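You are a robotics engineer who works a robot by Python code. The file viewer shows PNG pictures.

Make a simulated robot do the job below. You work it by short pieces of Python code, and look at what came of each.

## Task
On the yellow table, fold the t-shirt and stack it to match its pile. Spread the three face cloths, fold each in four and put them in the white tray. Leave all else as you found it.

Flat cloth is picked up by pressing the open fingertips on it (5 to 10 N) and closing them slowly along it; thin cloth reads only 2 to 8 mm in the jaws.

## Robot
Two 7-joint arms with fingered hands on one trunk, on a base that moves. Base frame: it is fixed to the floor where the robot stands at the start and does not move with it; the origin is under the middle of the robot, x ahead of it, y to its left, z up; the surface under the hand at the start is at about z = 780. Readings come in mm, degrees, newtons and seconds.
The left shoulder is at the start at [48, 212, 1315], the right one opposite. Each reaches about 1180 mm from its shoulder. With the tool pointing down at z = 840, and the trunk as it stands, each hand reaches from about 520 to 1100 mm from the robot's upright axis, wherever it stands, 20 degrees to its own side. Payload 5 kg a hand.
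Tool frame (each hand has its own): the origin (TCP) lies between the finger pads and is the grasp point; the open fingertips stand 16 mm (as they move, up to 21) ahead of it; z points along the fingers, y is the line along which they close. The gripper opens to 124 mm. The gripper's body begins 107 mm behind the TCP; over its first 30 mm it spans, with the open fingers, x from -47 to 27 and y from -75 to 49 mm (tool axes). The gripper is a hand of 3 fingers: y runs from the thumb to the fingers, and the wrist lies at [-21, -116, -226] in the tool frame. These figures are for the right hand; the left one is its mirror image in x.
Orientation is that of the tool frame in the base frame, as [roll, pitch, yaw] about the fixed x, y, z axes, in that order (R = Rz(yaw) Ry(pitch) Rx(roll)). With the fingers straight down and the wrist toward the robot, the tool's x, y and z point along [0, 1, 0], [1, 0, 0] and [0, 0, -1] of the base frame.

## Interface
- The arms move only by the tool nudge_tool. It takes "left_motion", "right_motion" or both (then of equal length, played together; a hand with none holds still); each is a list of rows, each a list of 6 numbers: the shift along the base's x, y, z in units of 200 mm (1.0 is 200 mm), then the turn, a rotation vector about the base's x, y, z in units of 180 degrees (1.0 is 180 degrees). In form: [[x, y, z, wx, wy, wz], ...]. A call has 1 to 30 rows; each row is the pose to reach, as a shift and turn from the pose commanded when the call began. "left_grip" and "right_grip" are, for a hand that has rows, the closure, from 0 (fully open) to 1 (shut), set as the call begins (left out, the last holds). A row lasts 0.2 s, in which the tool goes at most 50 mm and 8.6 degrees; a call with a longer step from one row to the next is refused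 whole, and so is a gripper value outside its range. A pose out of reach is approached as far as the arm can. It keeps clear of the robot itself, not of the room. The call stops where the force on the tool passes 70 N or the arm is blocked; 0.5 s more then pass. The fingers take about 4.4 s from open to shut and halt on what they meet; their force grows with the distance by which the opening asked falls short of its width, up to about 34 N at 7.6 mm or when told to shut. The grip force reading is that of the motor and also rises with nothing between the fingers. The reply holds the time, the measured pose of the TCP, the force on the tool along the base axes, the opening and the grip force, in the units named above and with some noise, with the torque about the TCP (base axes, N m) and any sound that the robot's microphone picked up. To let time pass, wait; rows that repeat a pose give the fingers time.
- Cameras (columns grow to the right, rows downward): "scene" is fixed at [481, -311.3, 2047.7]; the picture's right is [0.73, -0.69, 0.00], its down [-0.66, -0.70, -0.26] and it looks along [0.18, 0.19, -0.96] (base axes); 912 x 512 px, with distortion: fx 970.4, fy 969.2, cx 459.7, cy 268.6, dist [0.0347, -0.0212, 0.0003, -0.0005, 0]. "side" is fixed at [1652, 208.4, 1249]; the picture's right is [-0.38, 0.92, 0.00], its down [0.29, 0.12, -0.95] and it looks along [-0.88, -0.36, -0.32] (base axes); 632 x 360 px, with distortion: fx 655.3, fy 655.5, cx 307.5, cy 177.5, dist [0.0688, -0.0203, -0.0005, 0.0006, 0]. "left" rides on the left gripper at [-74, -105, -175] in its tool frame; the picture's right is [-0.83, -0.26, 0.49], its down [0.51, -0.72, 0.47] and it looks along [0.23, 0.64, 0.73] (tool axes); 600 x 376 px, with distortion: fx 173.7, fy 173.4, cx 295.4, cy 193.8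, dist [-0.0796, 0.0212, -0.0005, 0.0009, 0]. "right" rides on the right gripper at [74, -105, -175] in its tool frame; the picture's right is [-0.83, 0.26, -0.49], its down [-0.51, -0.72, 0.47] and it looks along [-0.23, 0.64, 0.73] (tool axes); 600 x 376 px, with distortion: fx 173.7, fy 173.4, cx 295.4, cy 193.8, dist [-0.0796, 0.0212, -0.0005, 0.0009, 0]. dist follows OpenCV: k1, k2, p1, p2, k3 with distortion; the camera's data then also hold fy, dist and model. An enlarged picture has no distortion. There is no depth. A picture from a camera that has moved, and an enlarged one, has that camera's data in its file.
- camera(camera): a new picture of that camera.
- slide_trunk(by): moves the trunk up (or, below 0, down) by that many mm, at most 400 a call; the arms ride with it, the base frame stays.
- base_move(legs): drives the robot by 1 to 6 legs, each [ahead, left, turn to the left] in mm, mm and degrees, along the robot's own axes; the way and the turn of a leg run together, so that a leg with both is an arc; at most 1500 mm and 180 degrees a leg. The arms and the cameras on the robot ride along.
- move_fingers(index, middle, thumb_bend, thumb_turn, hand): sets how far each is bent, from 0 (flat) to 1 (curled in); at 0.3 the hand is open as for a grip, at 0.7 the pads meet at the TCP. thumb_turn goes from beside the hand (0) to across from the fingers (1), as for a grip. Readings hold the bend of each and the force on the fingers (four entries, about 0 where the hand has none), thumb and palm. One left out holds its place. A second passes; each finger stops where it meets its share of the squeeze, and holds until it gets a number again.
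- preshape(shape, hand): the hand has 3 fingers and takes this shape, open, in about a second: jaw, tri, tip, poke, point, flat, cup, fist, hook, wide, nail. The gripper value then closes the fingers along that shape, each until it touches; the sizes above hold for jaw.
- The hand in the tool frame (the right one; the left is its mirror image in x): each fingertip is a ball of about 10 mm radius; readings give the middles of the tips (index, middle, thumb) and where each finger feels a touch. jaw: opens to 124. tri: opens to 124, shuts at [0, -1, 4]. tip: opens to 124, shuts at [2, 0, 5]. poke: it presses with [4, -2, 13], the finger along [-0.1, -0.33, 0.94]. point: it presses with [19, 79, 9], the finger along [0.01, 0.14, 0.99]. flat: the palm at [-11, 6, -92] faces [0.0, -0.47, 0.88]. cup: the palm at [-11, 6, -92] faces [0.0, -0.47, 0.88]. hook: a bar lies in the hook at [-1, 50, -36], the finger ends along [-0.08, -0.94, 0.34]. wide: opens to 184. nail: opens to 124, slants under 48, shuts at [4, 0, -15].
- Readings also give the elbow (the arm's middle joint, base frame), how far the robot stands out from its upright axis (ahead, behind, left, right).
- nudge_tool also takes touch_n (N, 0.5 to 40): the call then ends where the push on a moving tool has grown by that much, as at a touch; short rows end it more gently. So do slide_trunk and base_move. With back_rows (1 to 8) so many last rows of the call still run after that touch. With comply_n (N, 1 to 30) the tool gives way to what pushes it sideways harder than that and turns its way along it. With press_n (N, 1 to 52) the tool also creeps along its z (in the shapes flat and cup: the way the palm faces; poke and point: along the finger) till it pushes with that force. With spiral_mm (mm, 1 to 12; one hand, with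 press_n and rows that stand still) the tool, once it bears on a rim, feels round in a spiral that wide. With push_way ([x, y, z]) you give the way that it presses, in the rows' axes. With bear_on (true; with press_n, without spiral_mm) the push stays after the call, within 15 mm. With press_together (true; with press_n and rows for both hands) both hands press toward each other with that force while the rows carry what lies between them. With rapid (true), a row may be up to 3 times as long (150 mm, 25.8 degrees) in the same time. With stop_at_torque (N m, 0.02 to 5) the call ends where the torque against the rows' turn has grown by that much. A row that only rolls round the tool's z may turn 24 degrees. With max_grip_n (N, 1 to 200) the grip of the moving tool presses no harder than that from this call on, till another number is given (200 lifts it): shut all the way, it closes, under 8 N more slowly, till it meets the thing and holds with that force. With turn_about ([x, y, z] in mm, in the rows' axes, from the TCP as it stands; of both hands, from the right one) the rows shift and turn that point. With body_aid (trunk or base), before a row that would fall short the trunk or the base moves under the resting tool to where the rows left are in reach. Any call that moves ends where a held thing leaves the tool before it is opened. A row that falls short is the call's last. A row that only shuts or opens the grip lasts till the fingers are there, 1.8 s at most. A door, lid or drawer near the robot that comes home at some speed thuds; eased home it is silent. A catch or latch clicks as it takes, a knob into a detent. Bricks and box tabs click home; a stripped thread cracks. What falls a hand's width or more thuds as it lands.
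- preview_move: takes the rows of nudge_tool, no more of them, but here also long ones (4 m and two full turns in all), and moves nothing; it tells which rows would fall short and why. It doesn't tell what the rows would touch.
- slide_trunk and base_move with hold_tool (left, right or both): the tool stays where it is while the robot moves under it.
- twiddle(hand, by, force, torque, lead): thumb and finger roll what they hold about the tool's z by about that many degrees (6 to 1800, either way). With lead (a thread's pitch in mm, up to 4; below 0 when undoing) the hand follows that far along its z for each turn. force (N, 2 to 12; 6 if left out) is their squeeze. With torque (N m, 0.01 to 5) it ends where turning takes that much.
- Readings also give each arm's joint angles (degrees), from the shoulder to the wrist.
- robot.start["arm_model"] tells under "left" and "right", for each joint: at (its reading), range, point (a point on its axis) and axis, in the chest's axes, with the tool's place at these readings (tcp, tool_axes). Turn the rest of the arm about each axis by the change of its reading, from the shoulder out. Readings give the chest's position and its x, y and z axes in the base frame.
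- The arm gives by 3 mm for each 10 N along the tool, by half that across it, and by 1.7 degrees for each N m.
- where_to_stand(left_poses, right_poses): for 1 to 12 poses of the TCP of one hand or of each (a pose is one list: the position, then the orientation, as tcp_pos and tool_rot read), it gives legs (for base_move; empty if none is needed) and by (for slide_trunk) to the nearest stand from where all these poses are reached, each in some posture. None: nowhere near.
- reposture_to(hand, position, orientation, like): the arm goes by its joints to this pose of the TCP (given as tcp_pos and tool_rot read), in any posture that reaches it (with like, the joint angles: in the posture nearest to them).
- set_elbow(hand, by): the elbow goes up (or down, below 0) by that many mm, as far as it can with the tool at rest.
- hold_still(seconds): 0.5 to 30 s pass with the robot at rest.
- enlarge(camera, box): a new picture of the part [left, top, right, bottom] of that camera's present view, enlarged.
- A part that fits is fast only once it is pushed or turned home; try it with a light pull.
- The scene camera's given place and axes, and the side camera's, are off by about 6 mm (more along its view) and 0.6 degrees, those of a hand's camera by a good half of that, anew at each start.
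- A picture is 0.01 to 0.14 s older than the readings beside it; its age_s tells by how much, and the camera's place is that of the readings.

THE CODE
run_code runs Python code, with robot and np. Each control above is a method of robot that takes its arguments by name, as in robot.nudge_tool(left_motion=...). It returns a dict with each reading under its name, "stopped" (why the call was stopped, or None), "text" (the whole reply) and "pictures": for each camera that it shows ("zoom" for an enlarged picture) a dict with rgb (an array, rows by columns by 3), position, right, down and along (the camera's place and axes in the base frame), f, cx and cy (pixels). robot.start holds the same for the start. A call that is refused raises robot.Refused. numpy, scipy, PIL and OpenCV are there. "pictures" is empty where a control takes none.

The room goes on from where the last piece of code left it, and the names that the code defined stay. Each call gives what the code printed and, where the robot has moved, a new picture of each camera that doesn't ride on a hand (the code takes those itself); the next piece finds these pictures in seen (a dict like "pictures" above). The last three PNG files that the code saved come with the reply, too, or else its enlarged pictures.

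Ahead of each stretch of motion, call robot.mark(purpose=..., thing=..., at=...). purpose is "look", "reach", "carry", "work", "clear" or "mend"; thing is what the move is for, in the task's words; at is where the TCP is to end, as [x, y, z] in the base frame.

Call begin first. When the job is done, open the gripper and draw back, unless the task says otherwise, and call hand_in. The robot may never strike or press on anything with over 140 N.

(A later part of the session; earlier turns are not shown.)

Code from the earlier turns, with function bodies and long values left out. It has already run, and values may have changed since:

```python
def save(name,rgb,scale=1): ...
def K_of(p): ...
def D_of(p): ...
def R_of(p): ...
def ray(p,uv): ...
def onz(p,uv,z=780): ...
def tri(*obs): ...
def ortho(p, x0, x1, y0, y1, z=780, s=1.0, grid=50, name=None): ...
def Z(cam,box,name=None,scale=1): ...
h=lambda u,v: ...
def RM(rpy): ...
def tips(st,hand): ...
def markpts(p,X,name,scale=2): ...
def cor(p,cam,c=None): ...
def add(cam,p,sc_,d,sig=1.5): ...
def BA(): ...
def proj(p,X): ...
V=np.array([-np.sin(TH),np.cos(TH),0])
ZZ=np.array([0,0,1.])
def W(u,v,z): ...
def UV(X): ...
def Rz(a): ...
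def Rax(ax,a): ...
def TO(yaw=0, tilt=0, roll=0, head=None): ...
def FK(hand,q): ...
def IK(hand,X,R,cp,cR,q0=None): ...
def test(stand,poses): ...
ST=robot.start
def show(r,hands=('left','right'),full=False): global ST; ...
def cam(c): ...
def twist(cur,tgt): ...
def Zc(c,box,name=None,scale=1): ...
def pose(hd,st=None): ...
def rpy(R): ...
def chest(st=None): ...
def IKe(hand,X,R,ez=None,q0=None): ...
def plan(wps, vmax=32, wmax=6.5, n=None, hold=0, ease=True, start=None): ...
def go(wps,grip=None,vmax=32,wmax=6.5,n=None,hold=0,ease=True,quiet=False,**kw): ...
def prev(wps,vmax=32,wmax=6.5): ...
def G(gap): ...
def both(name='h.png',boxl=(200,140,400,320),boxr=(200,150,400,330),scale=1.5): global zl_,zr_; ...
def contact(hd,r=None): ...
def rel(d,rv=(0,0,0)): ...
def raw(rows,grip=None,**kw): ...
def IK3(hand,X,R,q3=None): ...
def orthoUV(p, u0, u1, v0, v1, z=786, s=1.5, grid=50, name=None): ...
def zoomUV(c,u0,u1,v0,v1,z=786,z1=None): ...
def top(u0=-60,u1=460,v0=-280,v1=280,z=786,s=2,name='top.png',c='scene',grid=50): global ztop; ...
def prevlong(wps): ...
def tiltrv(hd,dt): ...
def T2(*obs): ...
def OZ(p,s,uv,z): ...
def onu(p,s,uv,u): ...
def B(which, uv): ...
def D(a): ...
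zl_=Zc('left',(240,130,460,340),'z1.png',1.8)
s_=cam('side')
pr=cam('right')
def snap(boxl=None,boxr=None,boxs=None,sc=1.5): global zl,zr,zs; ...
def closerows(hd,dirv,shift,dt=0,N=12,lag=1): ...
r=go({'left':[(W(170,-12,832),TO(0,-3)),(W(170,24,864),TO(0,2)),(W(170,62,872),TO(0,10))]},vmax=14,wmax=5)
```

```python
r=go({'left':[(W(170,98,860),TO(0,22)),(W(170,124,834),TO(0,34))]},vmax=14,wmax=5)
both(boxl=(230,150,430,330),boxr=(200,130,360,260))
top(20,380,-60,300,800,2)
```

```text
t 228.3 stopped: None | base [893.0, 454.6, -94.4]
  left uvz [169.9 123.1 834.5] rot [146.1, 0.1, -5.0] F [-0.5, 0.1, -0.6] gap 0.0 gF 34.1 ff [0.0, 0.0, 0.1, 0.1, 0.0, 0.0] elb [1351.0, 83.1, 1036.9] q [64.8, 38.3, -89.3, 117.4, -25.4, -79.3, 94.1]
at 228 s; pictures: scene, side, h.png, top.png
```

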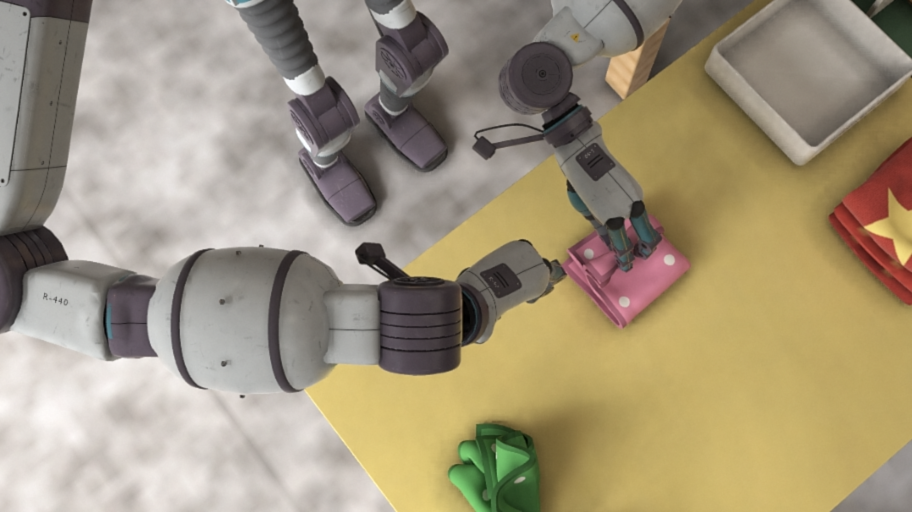

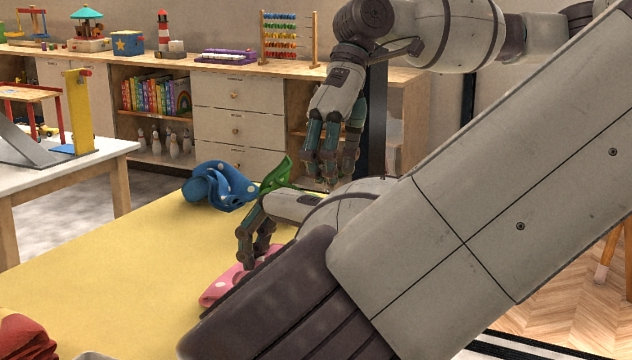

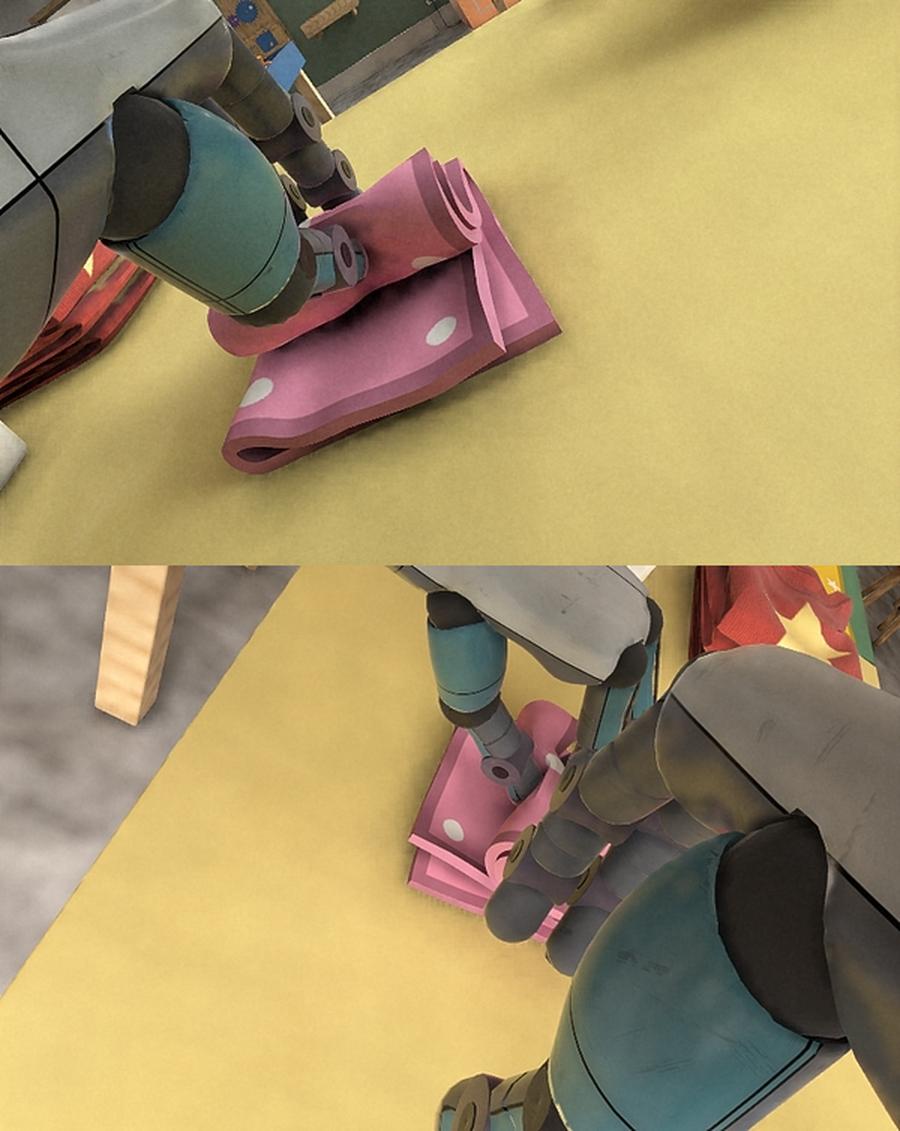

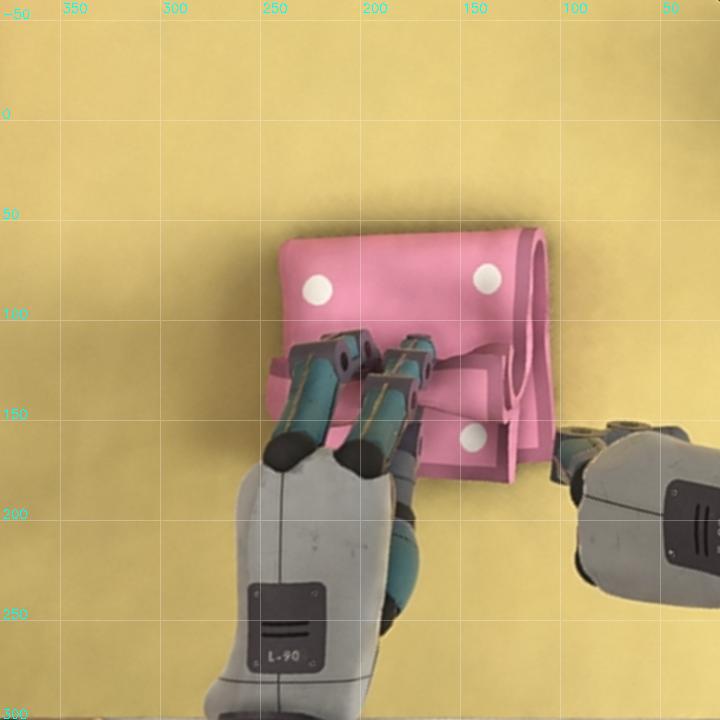

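```python
robot.mark(purpose='clear',thing='pink face cloth',at=W(170,128,895).tolist())
r=go({'left':[(W(170,125,839),TO(0,32))]},grip={'left':G(43)},n=6)
r=go({'left':[(W(170,136,866),TO(0,22)),(W(172,130,898),TO(0,4))]},vmax=14,wmax=5,hold=1)
both(boxl=(230,150,430,330),boxr=(200,130,360,260))
top(20,380,-60,300,800,2)
```

```text
t 229.7 stopped: None | base [893.0, 454.6, -94.4]
  left uvz [170.8 125.3 838.4] rot [147.7, -0.2, -5.1] F [-0.5, 0.2, -0.7] gap 45.2 gF 0.0 ff [0.0, 0.0, 0.0, 0.0, 0.0, 0.0] elb [1352.2, 81.0, 1040.1] q [65.3, 38.5, -88.7, 118.3, -22.9, -79.6, 92.6]
t 231.7 stopped: None | base [893.0, 454.6, -94.4]
  left uvz [171.3 130.3 897.6] rot [176.4, 0.2, -4.6] F [-0.5, 0.2, 0.0] gap 44.8 gF 0.0 ff [0.0, 0.0, 0.0, 0.0, 0.1, 0.0] elb [1346.0, 33.9, 1097.9] q [75.2, 38.1, -78.0, 120.0, 22.6, -85.3, 77.9]
at 232 s; pictures: scene, side, h.png, top.png
```

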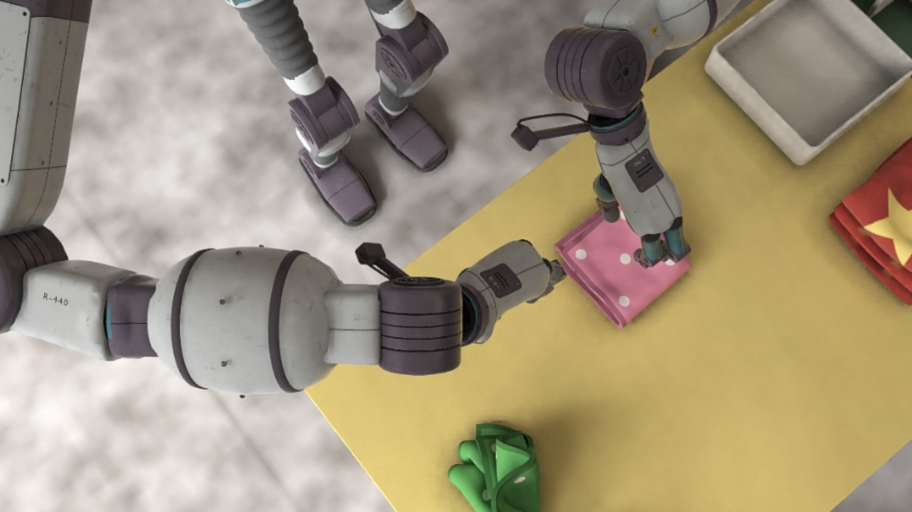

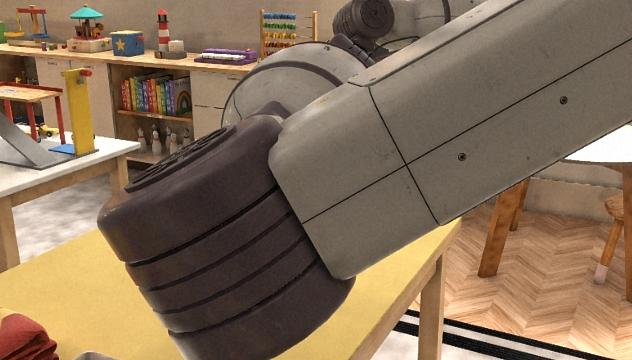

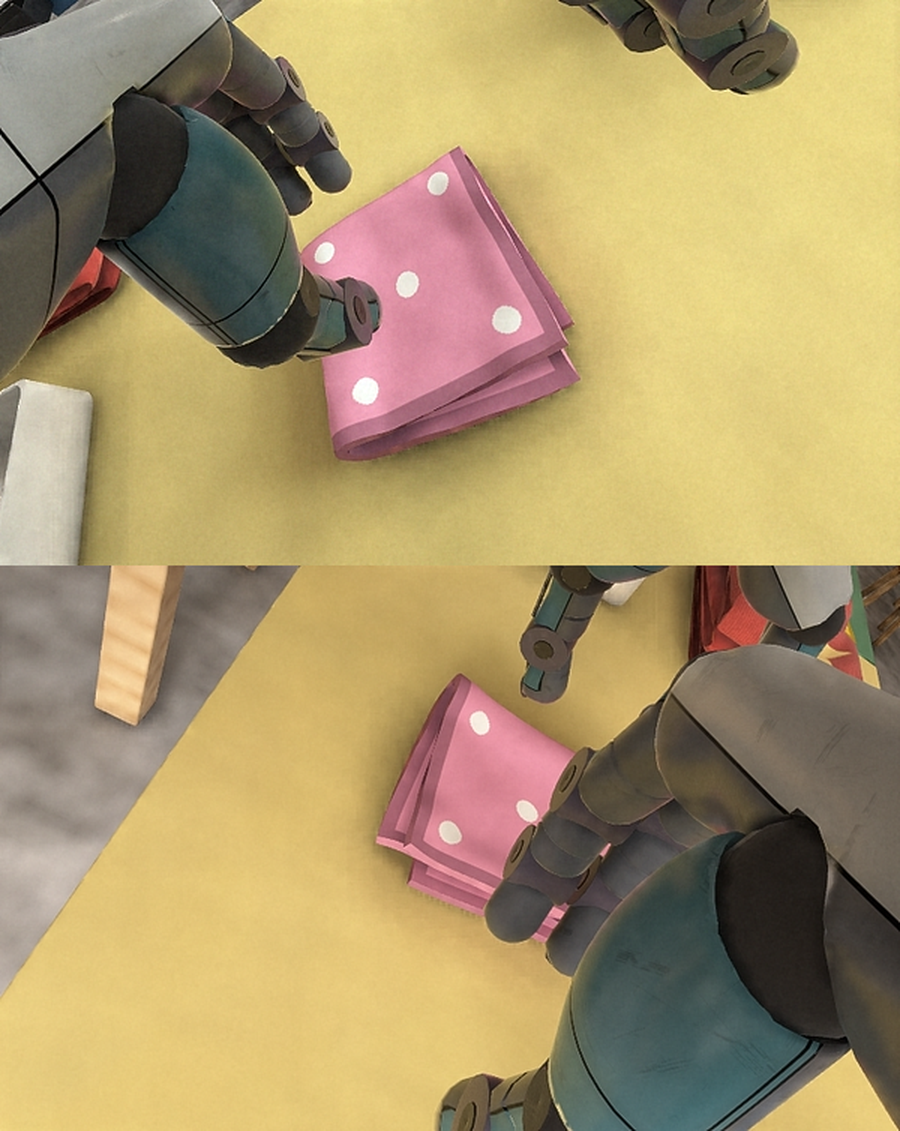

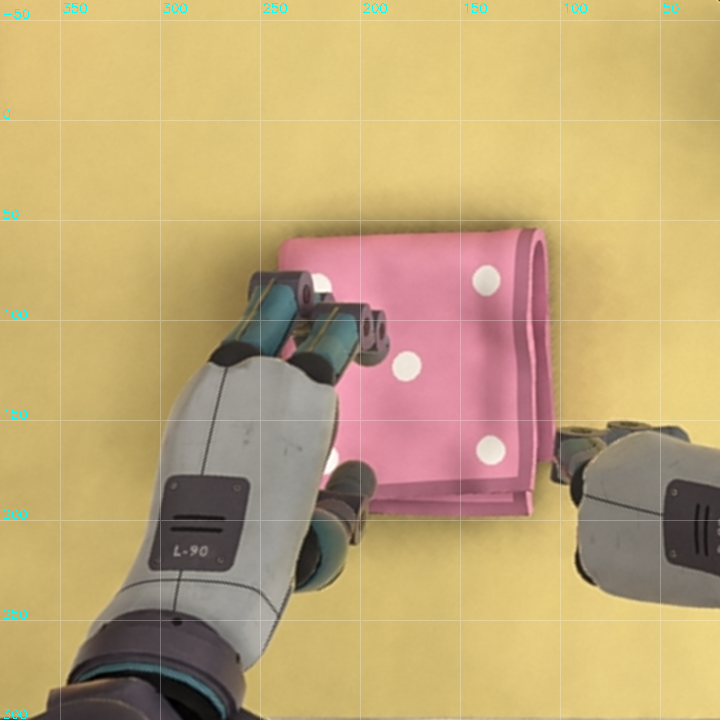

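```python
robot.mark(purpose='reach',thing='folded pink face cloth',at=W(174,75,805).tolist())
r=go({'left':[(W(173,84,862),TO(0,-7)),(W(174,74,814),TO(0,-11))]},vmax=18,wmax=5)
print([UV(t).round(0) for t in tips(ST,'left')])
r=raw({'left':[rel(-4*ZZ),rel(-7*ZZ),rel(-7*ZZ),rel(-7*ZZ),rel(-7*ZZ)]},press_n=7)
print(contact('left'),[UV(t).round(0) for t in tips(ST,'left')],r['left_finger forces'])
both(boxl=(230,150,430,330),boxr=(200,130,360,260))
```

```text
t 233.7 stopped: None | base [893.0, 454.6, -94.4]
  left uvz [173.9  74.2 813.9] rot [-169.2, -0.1, -5.2] F [-0.4, -0.2, -0.2] gap 44.8 gF 0.1 ff [0.0, 0.1, 0.1, 0.0, 0.0, 0.1] elb [1306.0, 15.1, 1087.9] q [75.6, 32.7, -77.5, 100.1, 37.3, -77.3, 66.9]
[array([166.,  45., 804.]), array([188.,  45., 804.]), array([173., 107., 817.])]
t 235.0 stopped: None | base [893.0, 454.6, -94.4]
  left uvz [174.2  73.7 803.2] rot [-169.8, 0.0, -5.1] F [1.1, -1.1, 8.5] gap 44.0 gF 0.1 ff [7.0, 0.0, 0.0, 0.0, 0.0, 0.0] elb [1305.2, 18.9, 1081.0] q [74.6, 32.5, -77.6, 99.4, 35.9, -76.3, 67.2]
[  1. -16.] [array([166.,  46., 793.]), array([189.,  44., 794.]), array([175., 107., 805.])] [7.0, 0.0, 0.0, 0.0, 0.0, 0.0]
at 235 s; pictures: scene, side, h.png
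```

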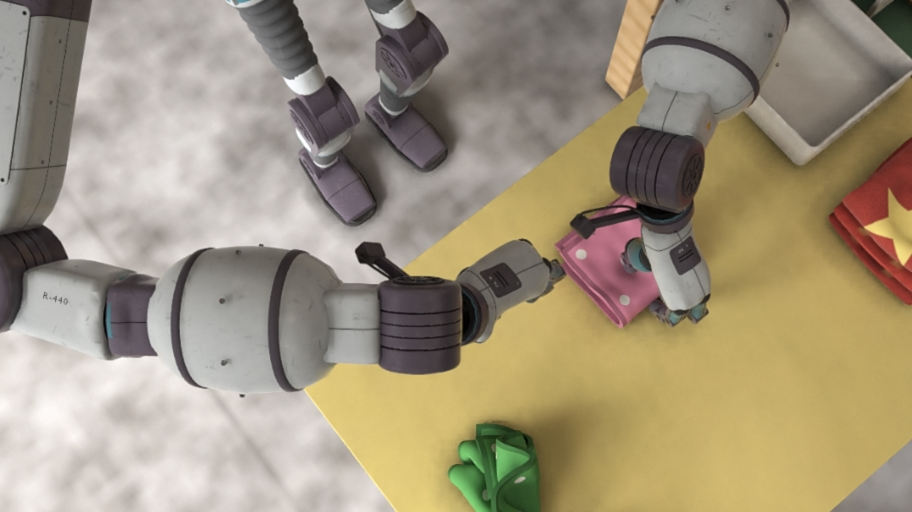

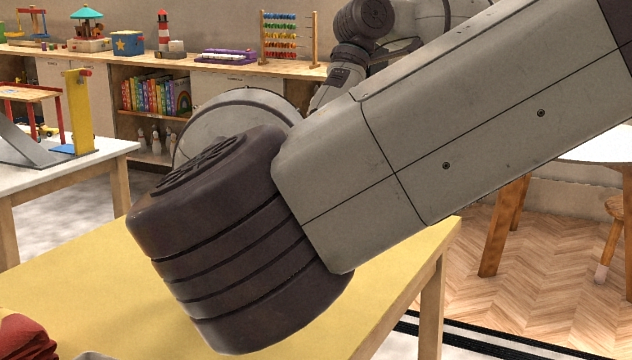

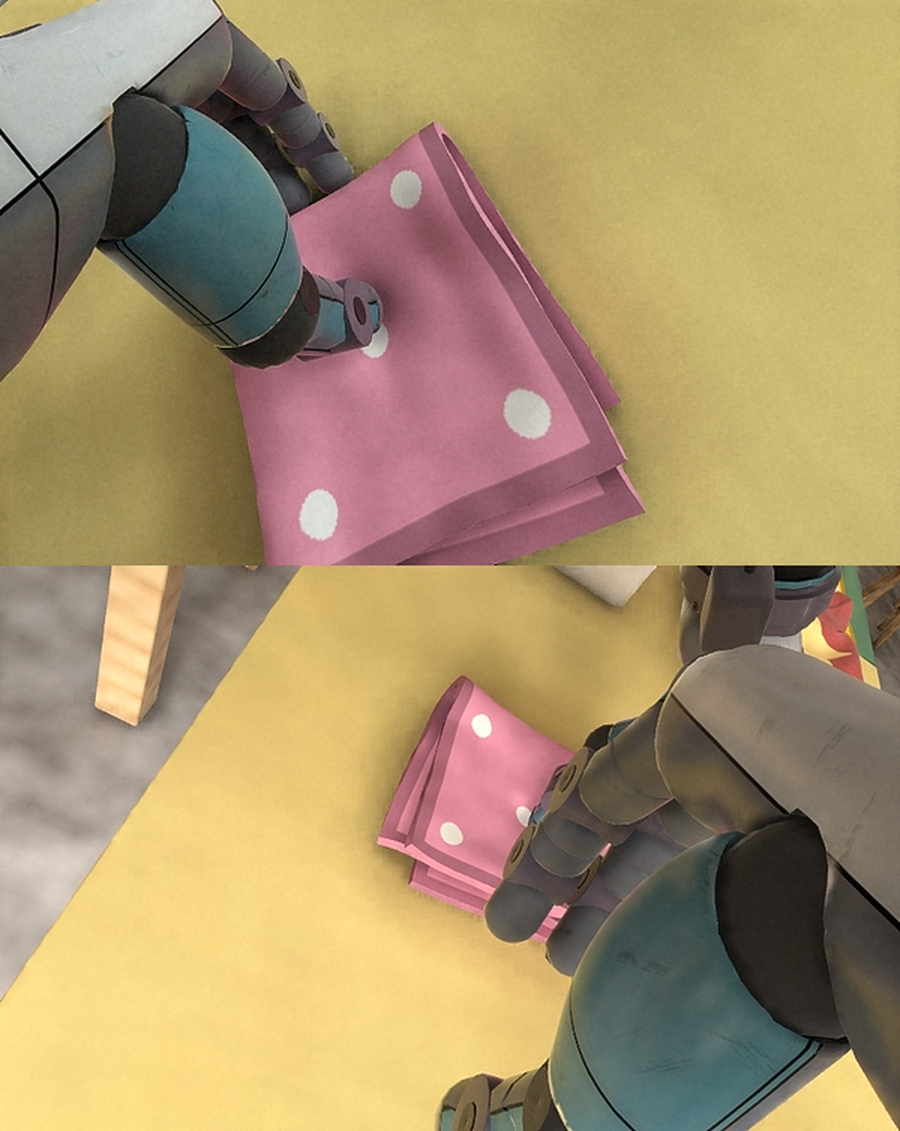

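```python
r=raw({'left':closerows('left',V,19,0,11)},grip={'left':1},press_n=7)
print(contact('left'),[UV(t).round(0) for t in tips(ST,'left')],r['left_finger forces'])
both(boxl=(230,150,430,330),boxr=(200,130,360,260))
top(400,700,0,330,843,2.5)
```

```text
t 237.7 stopped: None | base [893.0, 454.7, -94.4]
  left uvz [172.4  95.2 802.3] rot [-169.1, 0.0, -5.3] F [-1.5, 1.5, 7.8] gap 4.8 gF 33.3 ff [0.0, 0.0, 0.0, 0.0, 0.0, 0.0] elb [1311.1, 25.0, 1077.9] q [73.7, 33.3, -77.7, 102.1, 35.6, -77.7, 68.2]
[13. 26.] [array([165.,  88., 797.]), array([190.,  90., 796.]), array([173., 116., 803.])] [0.0, 0.0, 0.0, 0.0, 0.0, 0.0]
at 238 s; pictures: scene, side, h.png, top.png
```

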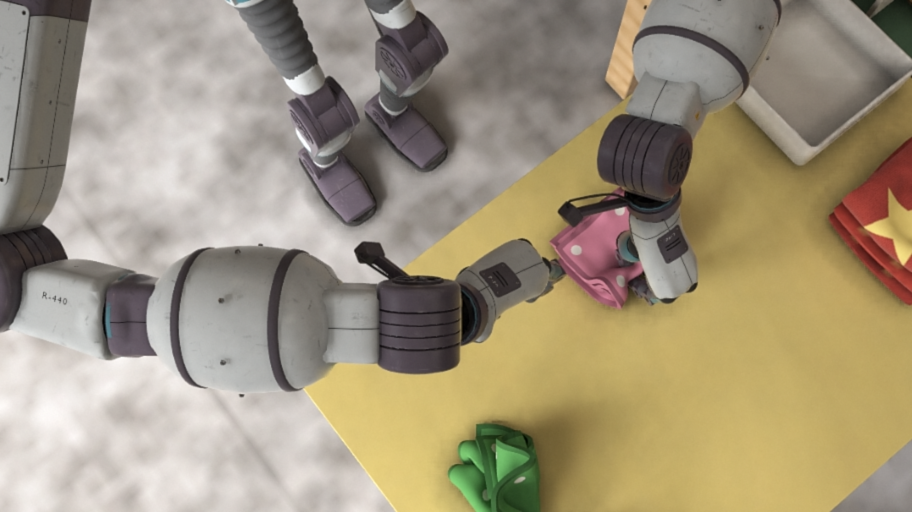

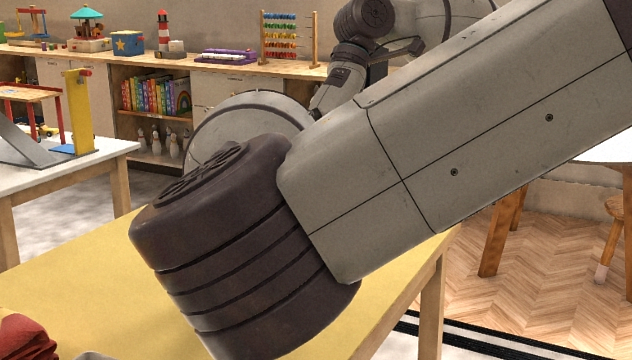

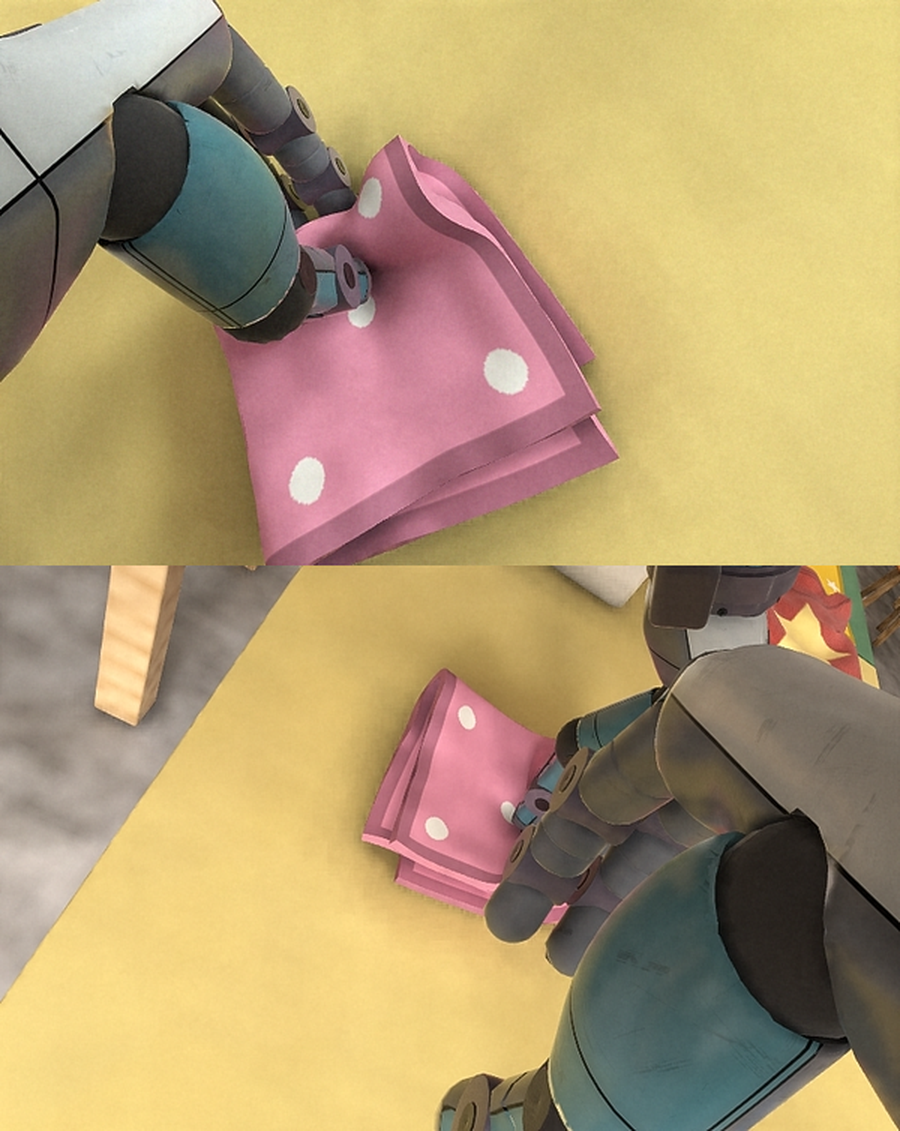

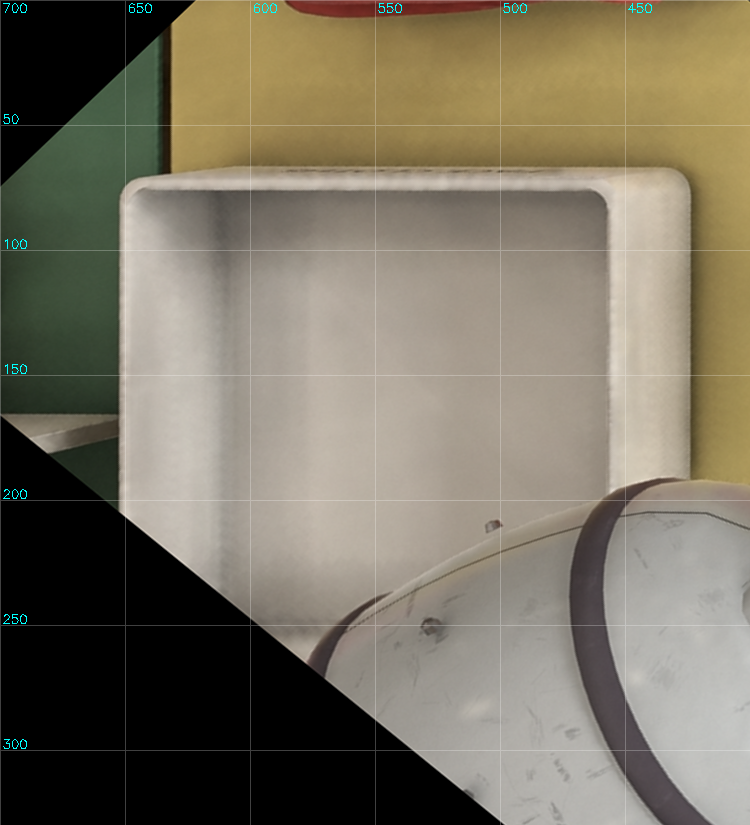

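```python
for X,R in [(W(300,170,975),TO(0,-15)),(W(550,200,975),TO(0,-15)),(W(550,200,900),TO(0,-15)),(W(550,131,808),TO(0,-5))]:
    IK3('left',X,R);IK3('left',X,R,-45)
wp={'left':[(W(173,112,850),TO(0,-14)),(W(200,150,935),TO(0,-18)),(W(330,180,978),TO(0,-18)),(W(550,190,975),TO(0,-18))]}
prev(wp,vmax=26)
```

```text
left  err 0.0 q [ 88.  54. -78. 123.  57. -84.  67.] elbow [ 713.  430. 1211.] bulge [ 486.  310. 1218.] wrist [ 321.  224. 1223.]
left  err 0.0 q [  62.   44.  -45.  123.   47. -100.   55.] elbow [ 664.  459. 1069.] bulge [ 465.  322. 1158.] wrist [ 321.  224. 1223.]
left  err 0.0 q [ 87.  81. -78. 120.  67. -66.  42.] elbow [ 814.  620. 1280.] bulge [ 673.  407. 1247.] wrist [ 571.  254. 1223.]
left  err 0.0 q [ 58.  78. -45. 120.  65. -72.  39.] elbow [ 810.  627. 1233.] bulge [ 671.  410. 1227.] wrist [ 571.  254. 1223.]
left  err 0.0 q [ 79.  79. -78. 117.  61. -60.  44.] elbow [ 810.  611. 1257.] bulge [ 671.  404. 1194.] wrist [ 571.  254. 1148.]
left  err 0.0 q [ 50.  75. -45. 117.  59. -67.  40.] elbow [ 803.  627. 1202.] bulge [ 669.  410. 1171.] wrist [ 571.  254. 1148.]
left  err 0.0 q [ 70.  72. -78. 107.  45. -46.  51.] elbow [ 790.  576. 1205.] bulge [ 663.  373. 1111.] wrist [ 571.  227. 1043.]
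left  err 0.0 q [ 45.  66. -45. 107.  44. -54.  41.] elbow [ 776.  610. 1132.] bulge [ 657.  388. 1080.] wrist [ 571.  227. 1043.]
22 rows: every row is in reach
left fingertips at the last pose, as now bent (base frame): [[1255.0, -164.0, 965.0], [1280.0, -164.0, 965.0], [1266.0, -138.0, 974.0]]
at 238 s; pictures: scene, side
```

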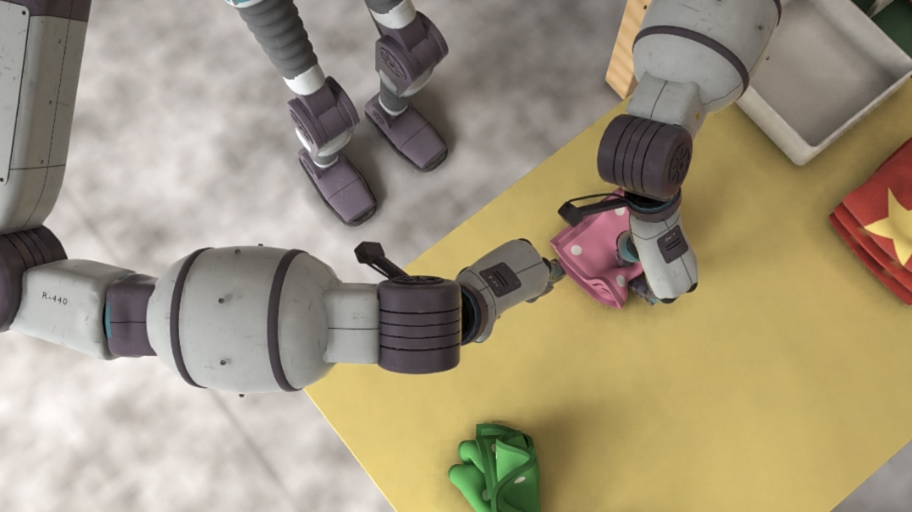

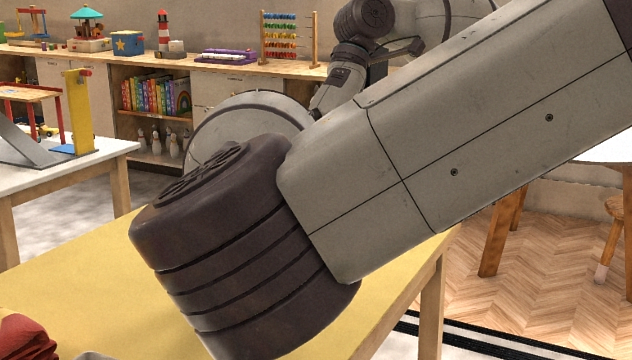

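```python
Xs=np.array(s_['position'])
pts=[Xs,Xs-200*ZZ,Xs-400*ZZ]
markpts(pr,pts,'a.png',2)
print(proj(pr,pts), proj(robot.start['pictures']['left'],pts), proj(robot.start['pictures']['right'],pts))
markpts(robot.start['pictures']['left'],pts,'b.png',2)
```

```text
[[316.7  19.1]
 [292.3  65.7]
 [274.  100.9]] [[176.2  -6.1]
 [220.1  52.1]
 [249.6  90.7]] [[ 247.1 -180.6]
 [ 239.1  -49.3]
 [ 230.4   10. ]]
at 238 s; pictures: a.png, b.png
```

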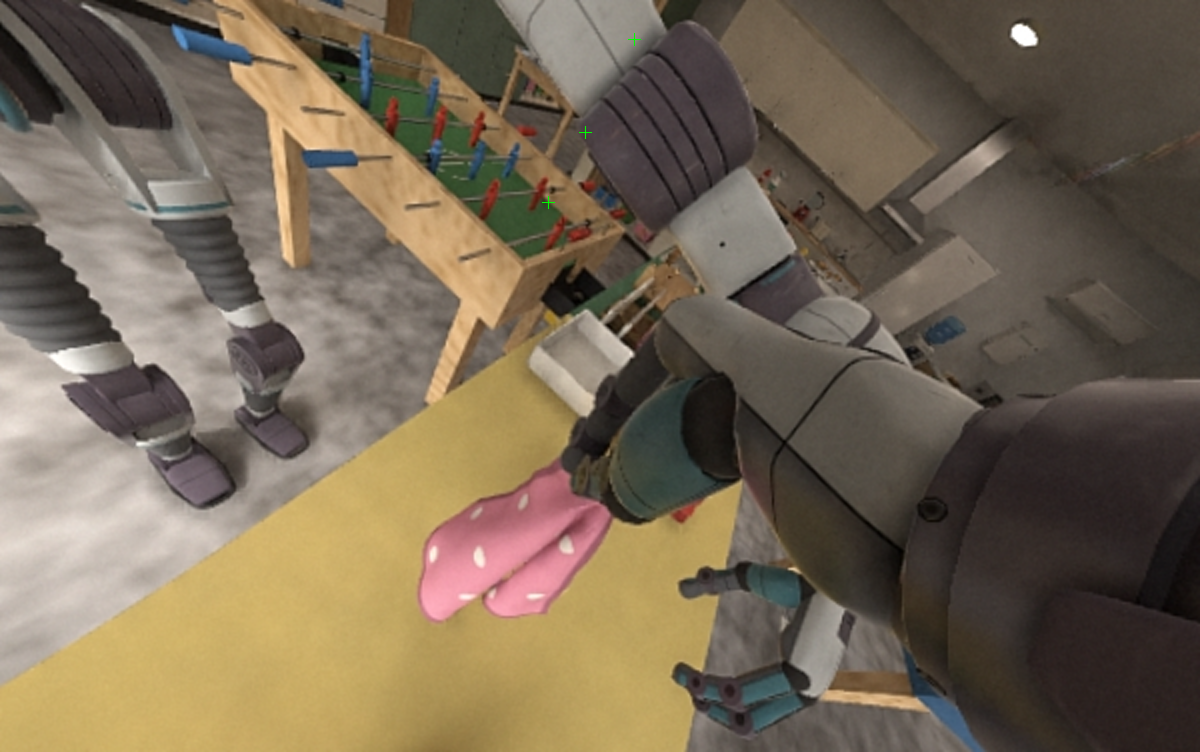

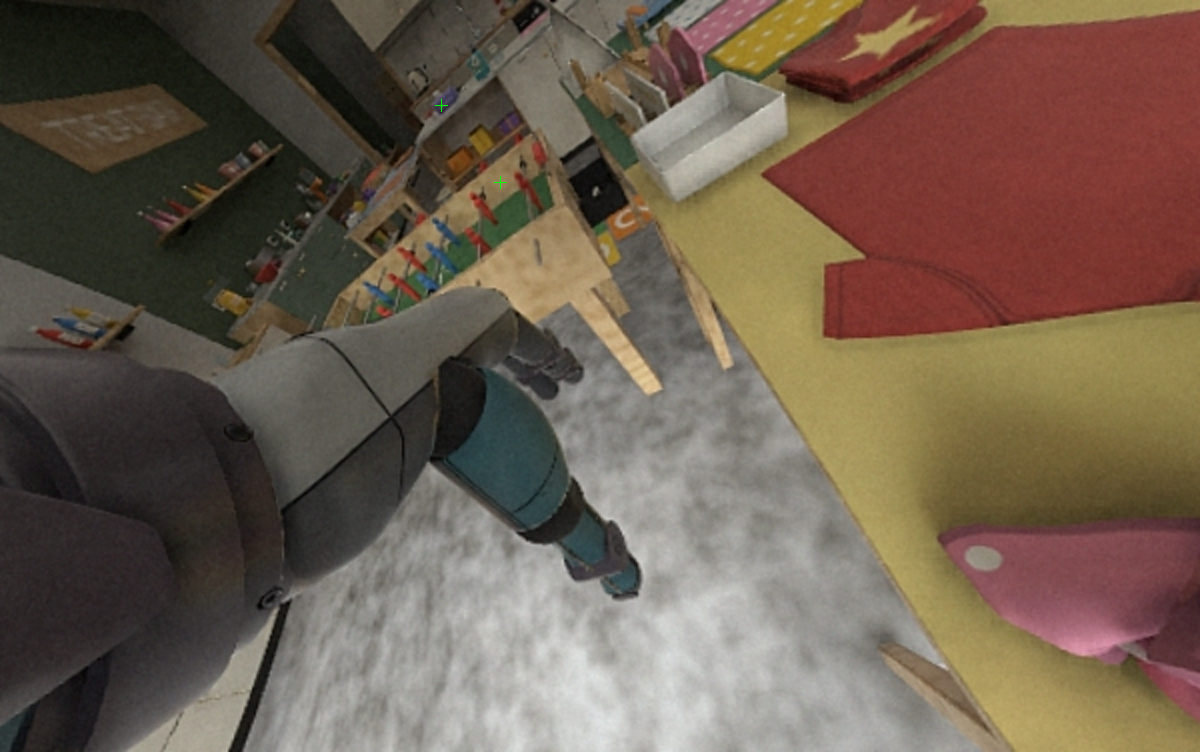

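```python
robot.mark(purpose='carry',thing='folded pink face cloth to the white tray',at=W(550,131,810).tolist())
r=go({'left':[(W(173,108,845),TO(0,-14)),(W(190,140,915),TO(0,-18)),(W(270,160,962),TO(0,-20))]},vmax=20,hold=1)
both(boxl=(230,150,430,330),boxr=(230,90,370,210))
top(150,450,50,330,880,2)
```

```text
t 240.9 stopped: None | base [893.0, 454.6, -94.4]
  left uvz [272.5 159.6 958.6] rot [-160.1, -0.3, -4.8] F [-0.6, -0.3, -0.6] gap 0.0 gF 33.6 ff [0.0, 0.0, 0.1, 0.1, 0.1, 0.0] elb [1404.8, 50.1, 1155.0] q [79.9, 46.7, -68.0, 117.4, 56.8, -91.4, 63.6]
at 242 s; pictures: scene, side, h.png, top.png
```

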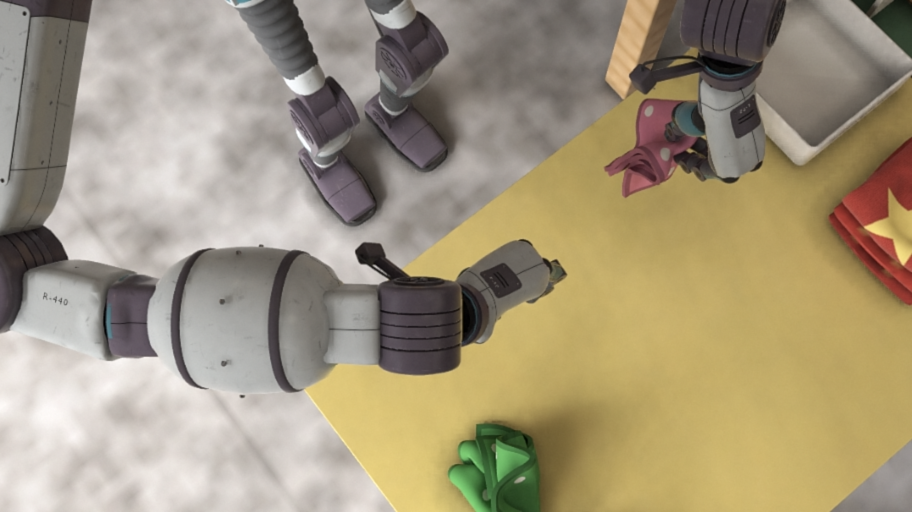

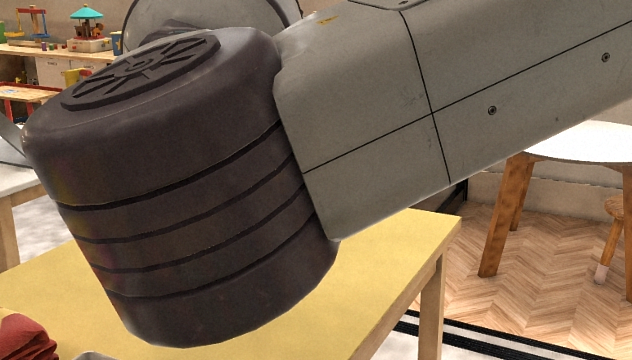

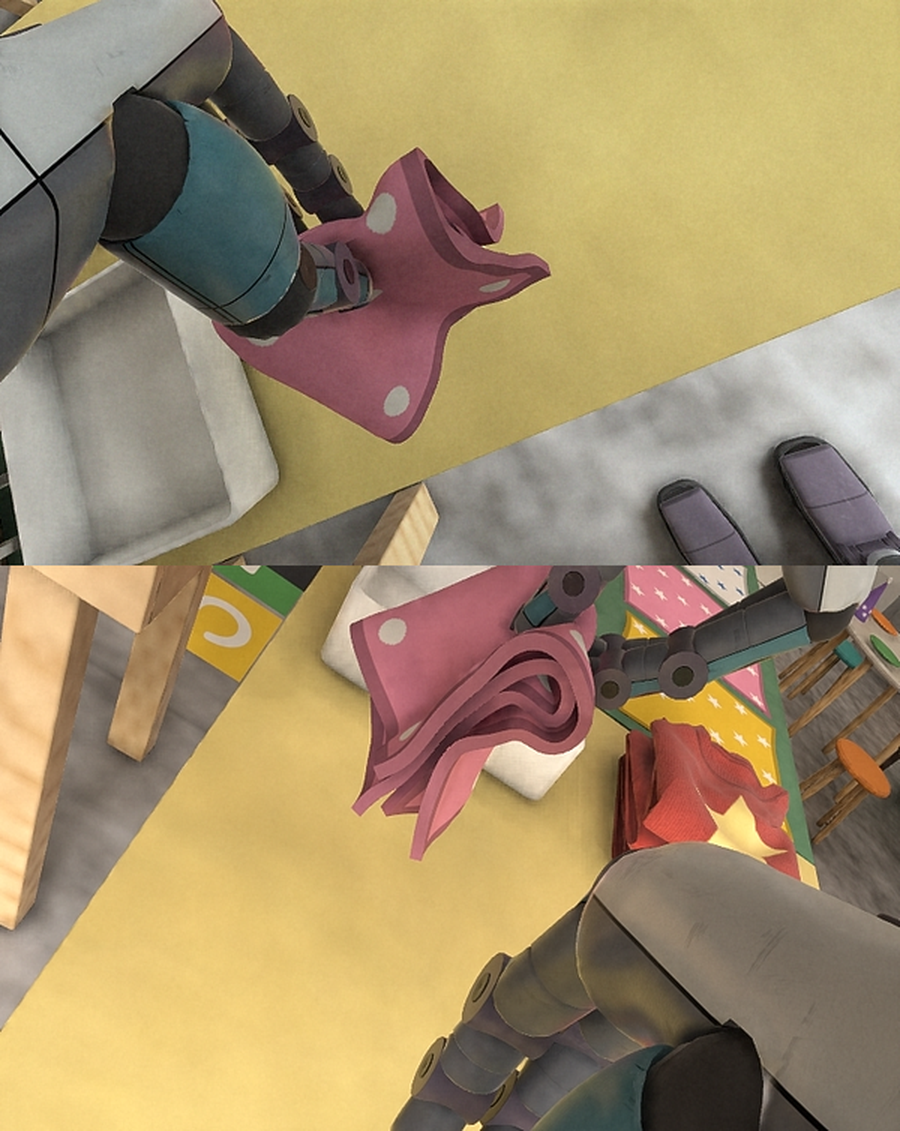

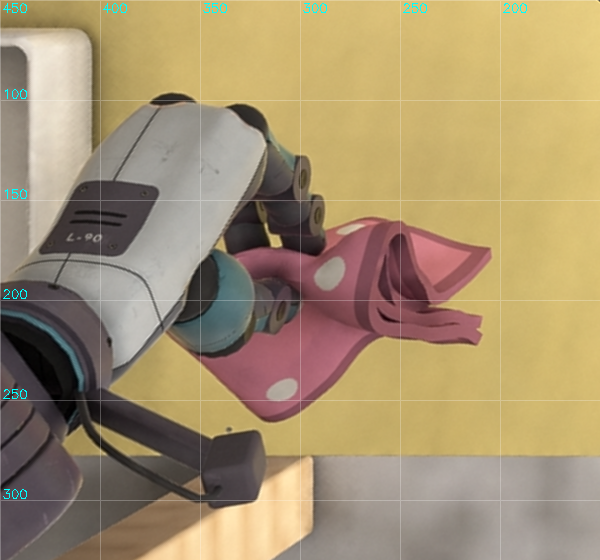

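```python
for nm,a,b in [('bottom',(498,204),(415,858)),('top3',(549,273),(357,809)),('tube',(400,440),(352,625)),('spine -u',(417,150),(585,650))]:
    X,e=T2(B('l',a),B('r',b));print(nm,X,e,(X-UV(pose('left')[0])).round(0))
```

```text
bottom [210. 176. 866.] [3.0, 3.0] [-62.  16. -93.]
top3 [205. 216. 877.] [0.1, 0.1] [-67.  56. -82.]
tube [307. 255. 897.] [1.0, 1.0] [ 35.  95. -62.]
spine -u [219. 164. 988.] [8.3, 8.3] [-53.   4.  29.]
at 242 s; pictures: none, as the robot has not moved
```

```python
wp={'left':[(W(400,160,966),TO(0,-22)),(W(520,159,957),TO(0,-24)),(W(552,158,922),TO(0,-24)),(W(553,156,884),TO(0,-24))]}
r=go(wp,vmax=28,hold=0)
both(boxl=(230,150,430,330),boxr=(230,90,370,210))
r=go({'left':[(W(553,139,862),TO(0,-20)),(W(553,129,840),TO(0,-8)),(W(553,130,823),TO(0,4))]},vmax=12,wmax=4.5)
save('h0.png',zl_['rgb'],1.5)
zl=Zc('left',(230,150,430,330),'zl.png',1.5)
top(400,700,0,330,810,2.5)
```

```text
t 244.9 stopped: None | base [893.0, 454.6, -94.4]
  left uvz [552.3 155.4 883.4] rot [-156.1, 0.1, -4.8] F [-0.3, -0.5, -0.3] gap 0.0 gF 34.0 ff [0.1, 0.1, 0.0, 0.1, 0.1, 0.0] elb [1526.1, 185.0, 1206.1] q [72.2, 69.1, -66.5, 104.4, 67.5, -71.2, 35.0]
t 247.7 stopped: None | base [893.0, 454.6, -94.4]
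  left uvz [552.6 130.8 824.3] rot [176.5, 0.0, -5.0] F [-0.2, 0.0, 1.4] gap 0.0 gF 34.1 ff [0.0, 0.1, 0.0, 0.0, 0.0, 0.0] elb [1545.0, 239.8, 1195.9] q [57.4, 73.8, -65.2, 111.0, 32.6, -42.8, 57.3]
at 248 s; pictures: scene, side, h0.png, zl.png, top.png
```

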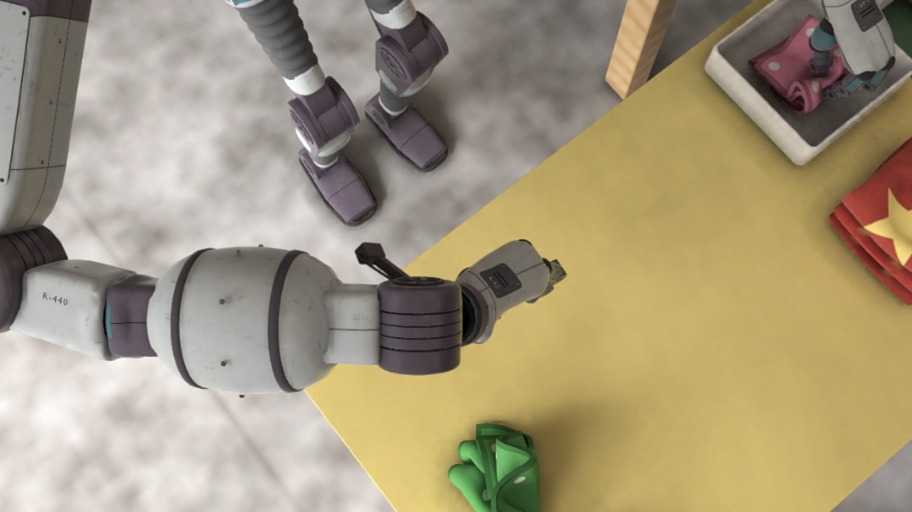

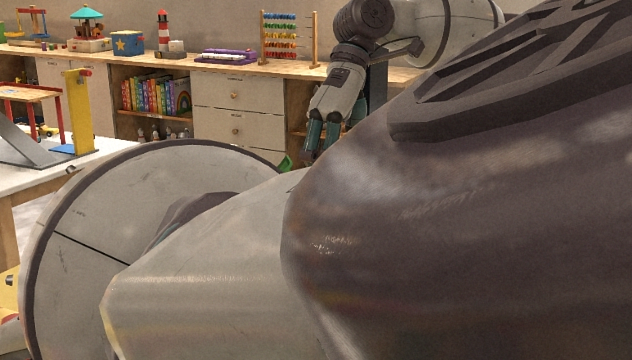

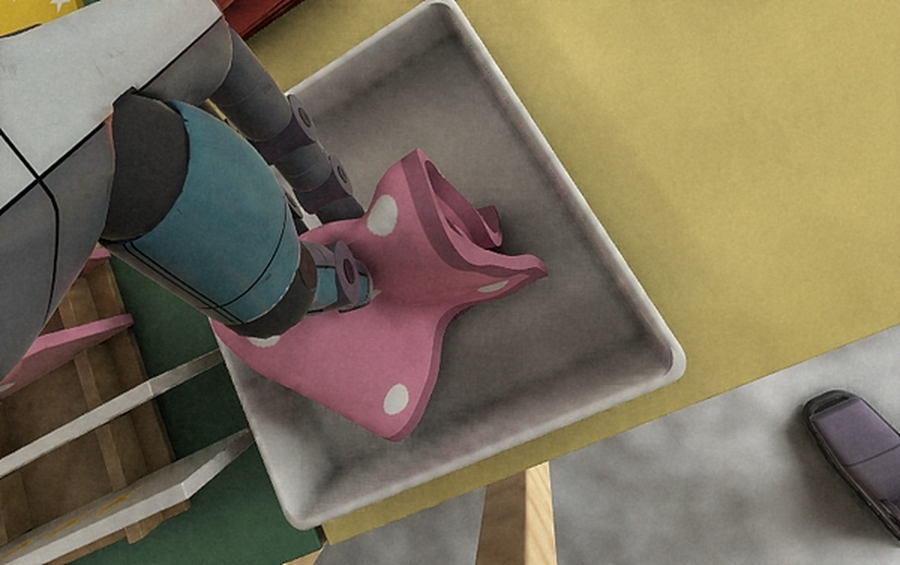

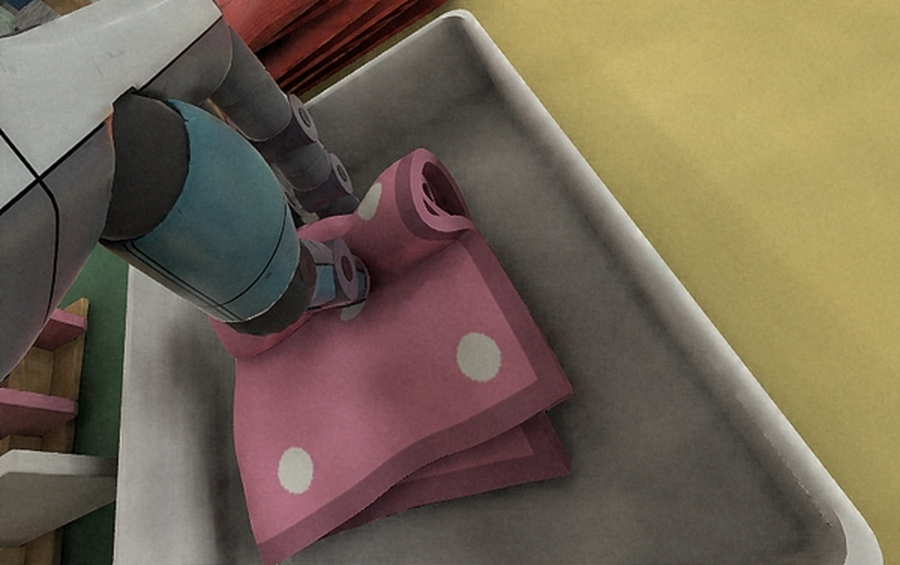

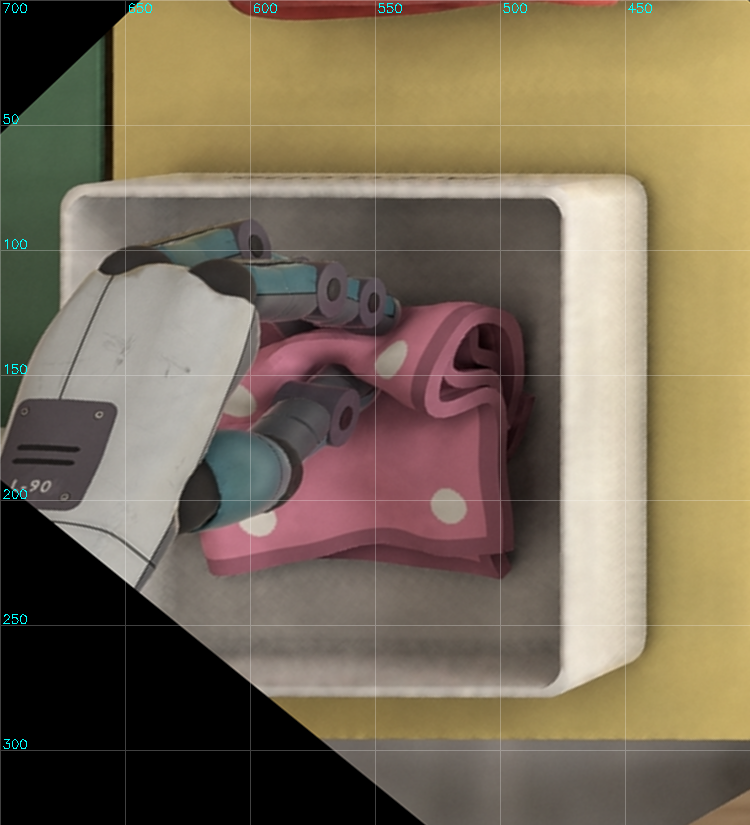

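```python
zc=Zc('scene',(735,35,845,125),'zc.png',1.2)
zl=Zc('left',(300,190,400,300),'zl.png',1.5)
```

```text
at 248 s; pictures: zc.png, zl.png
```

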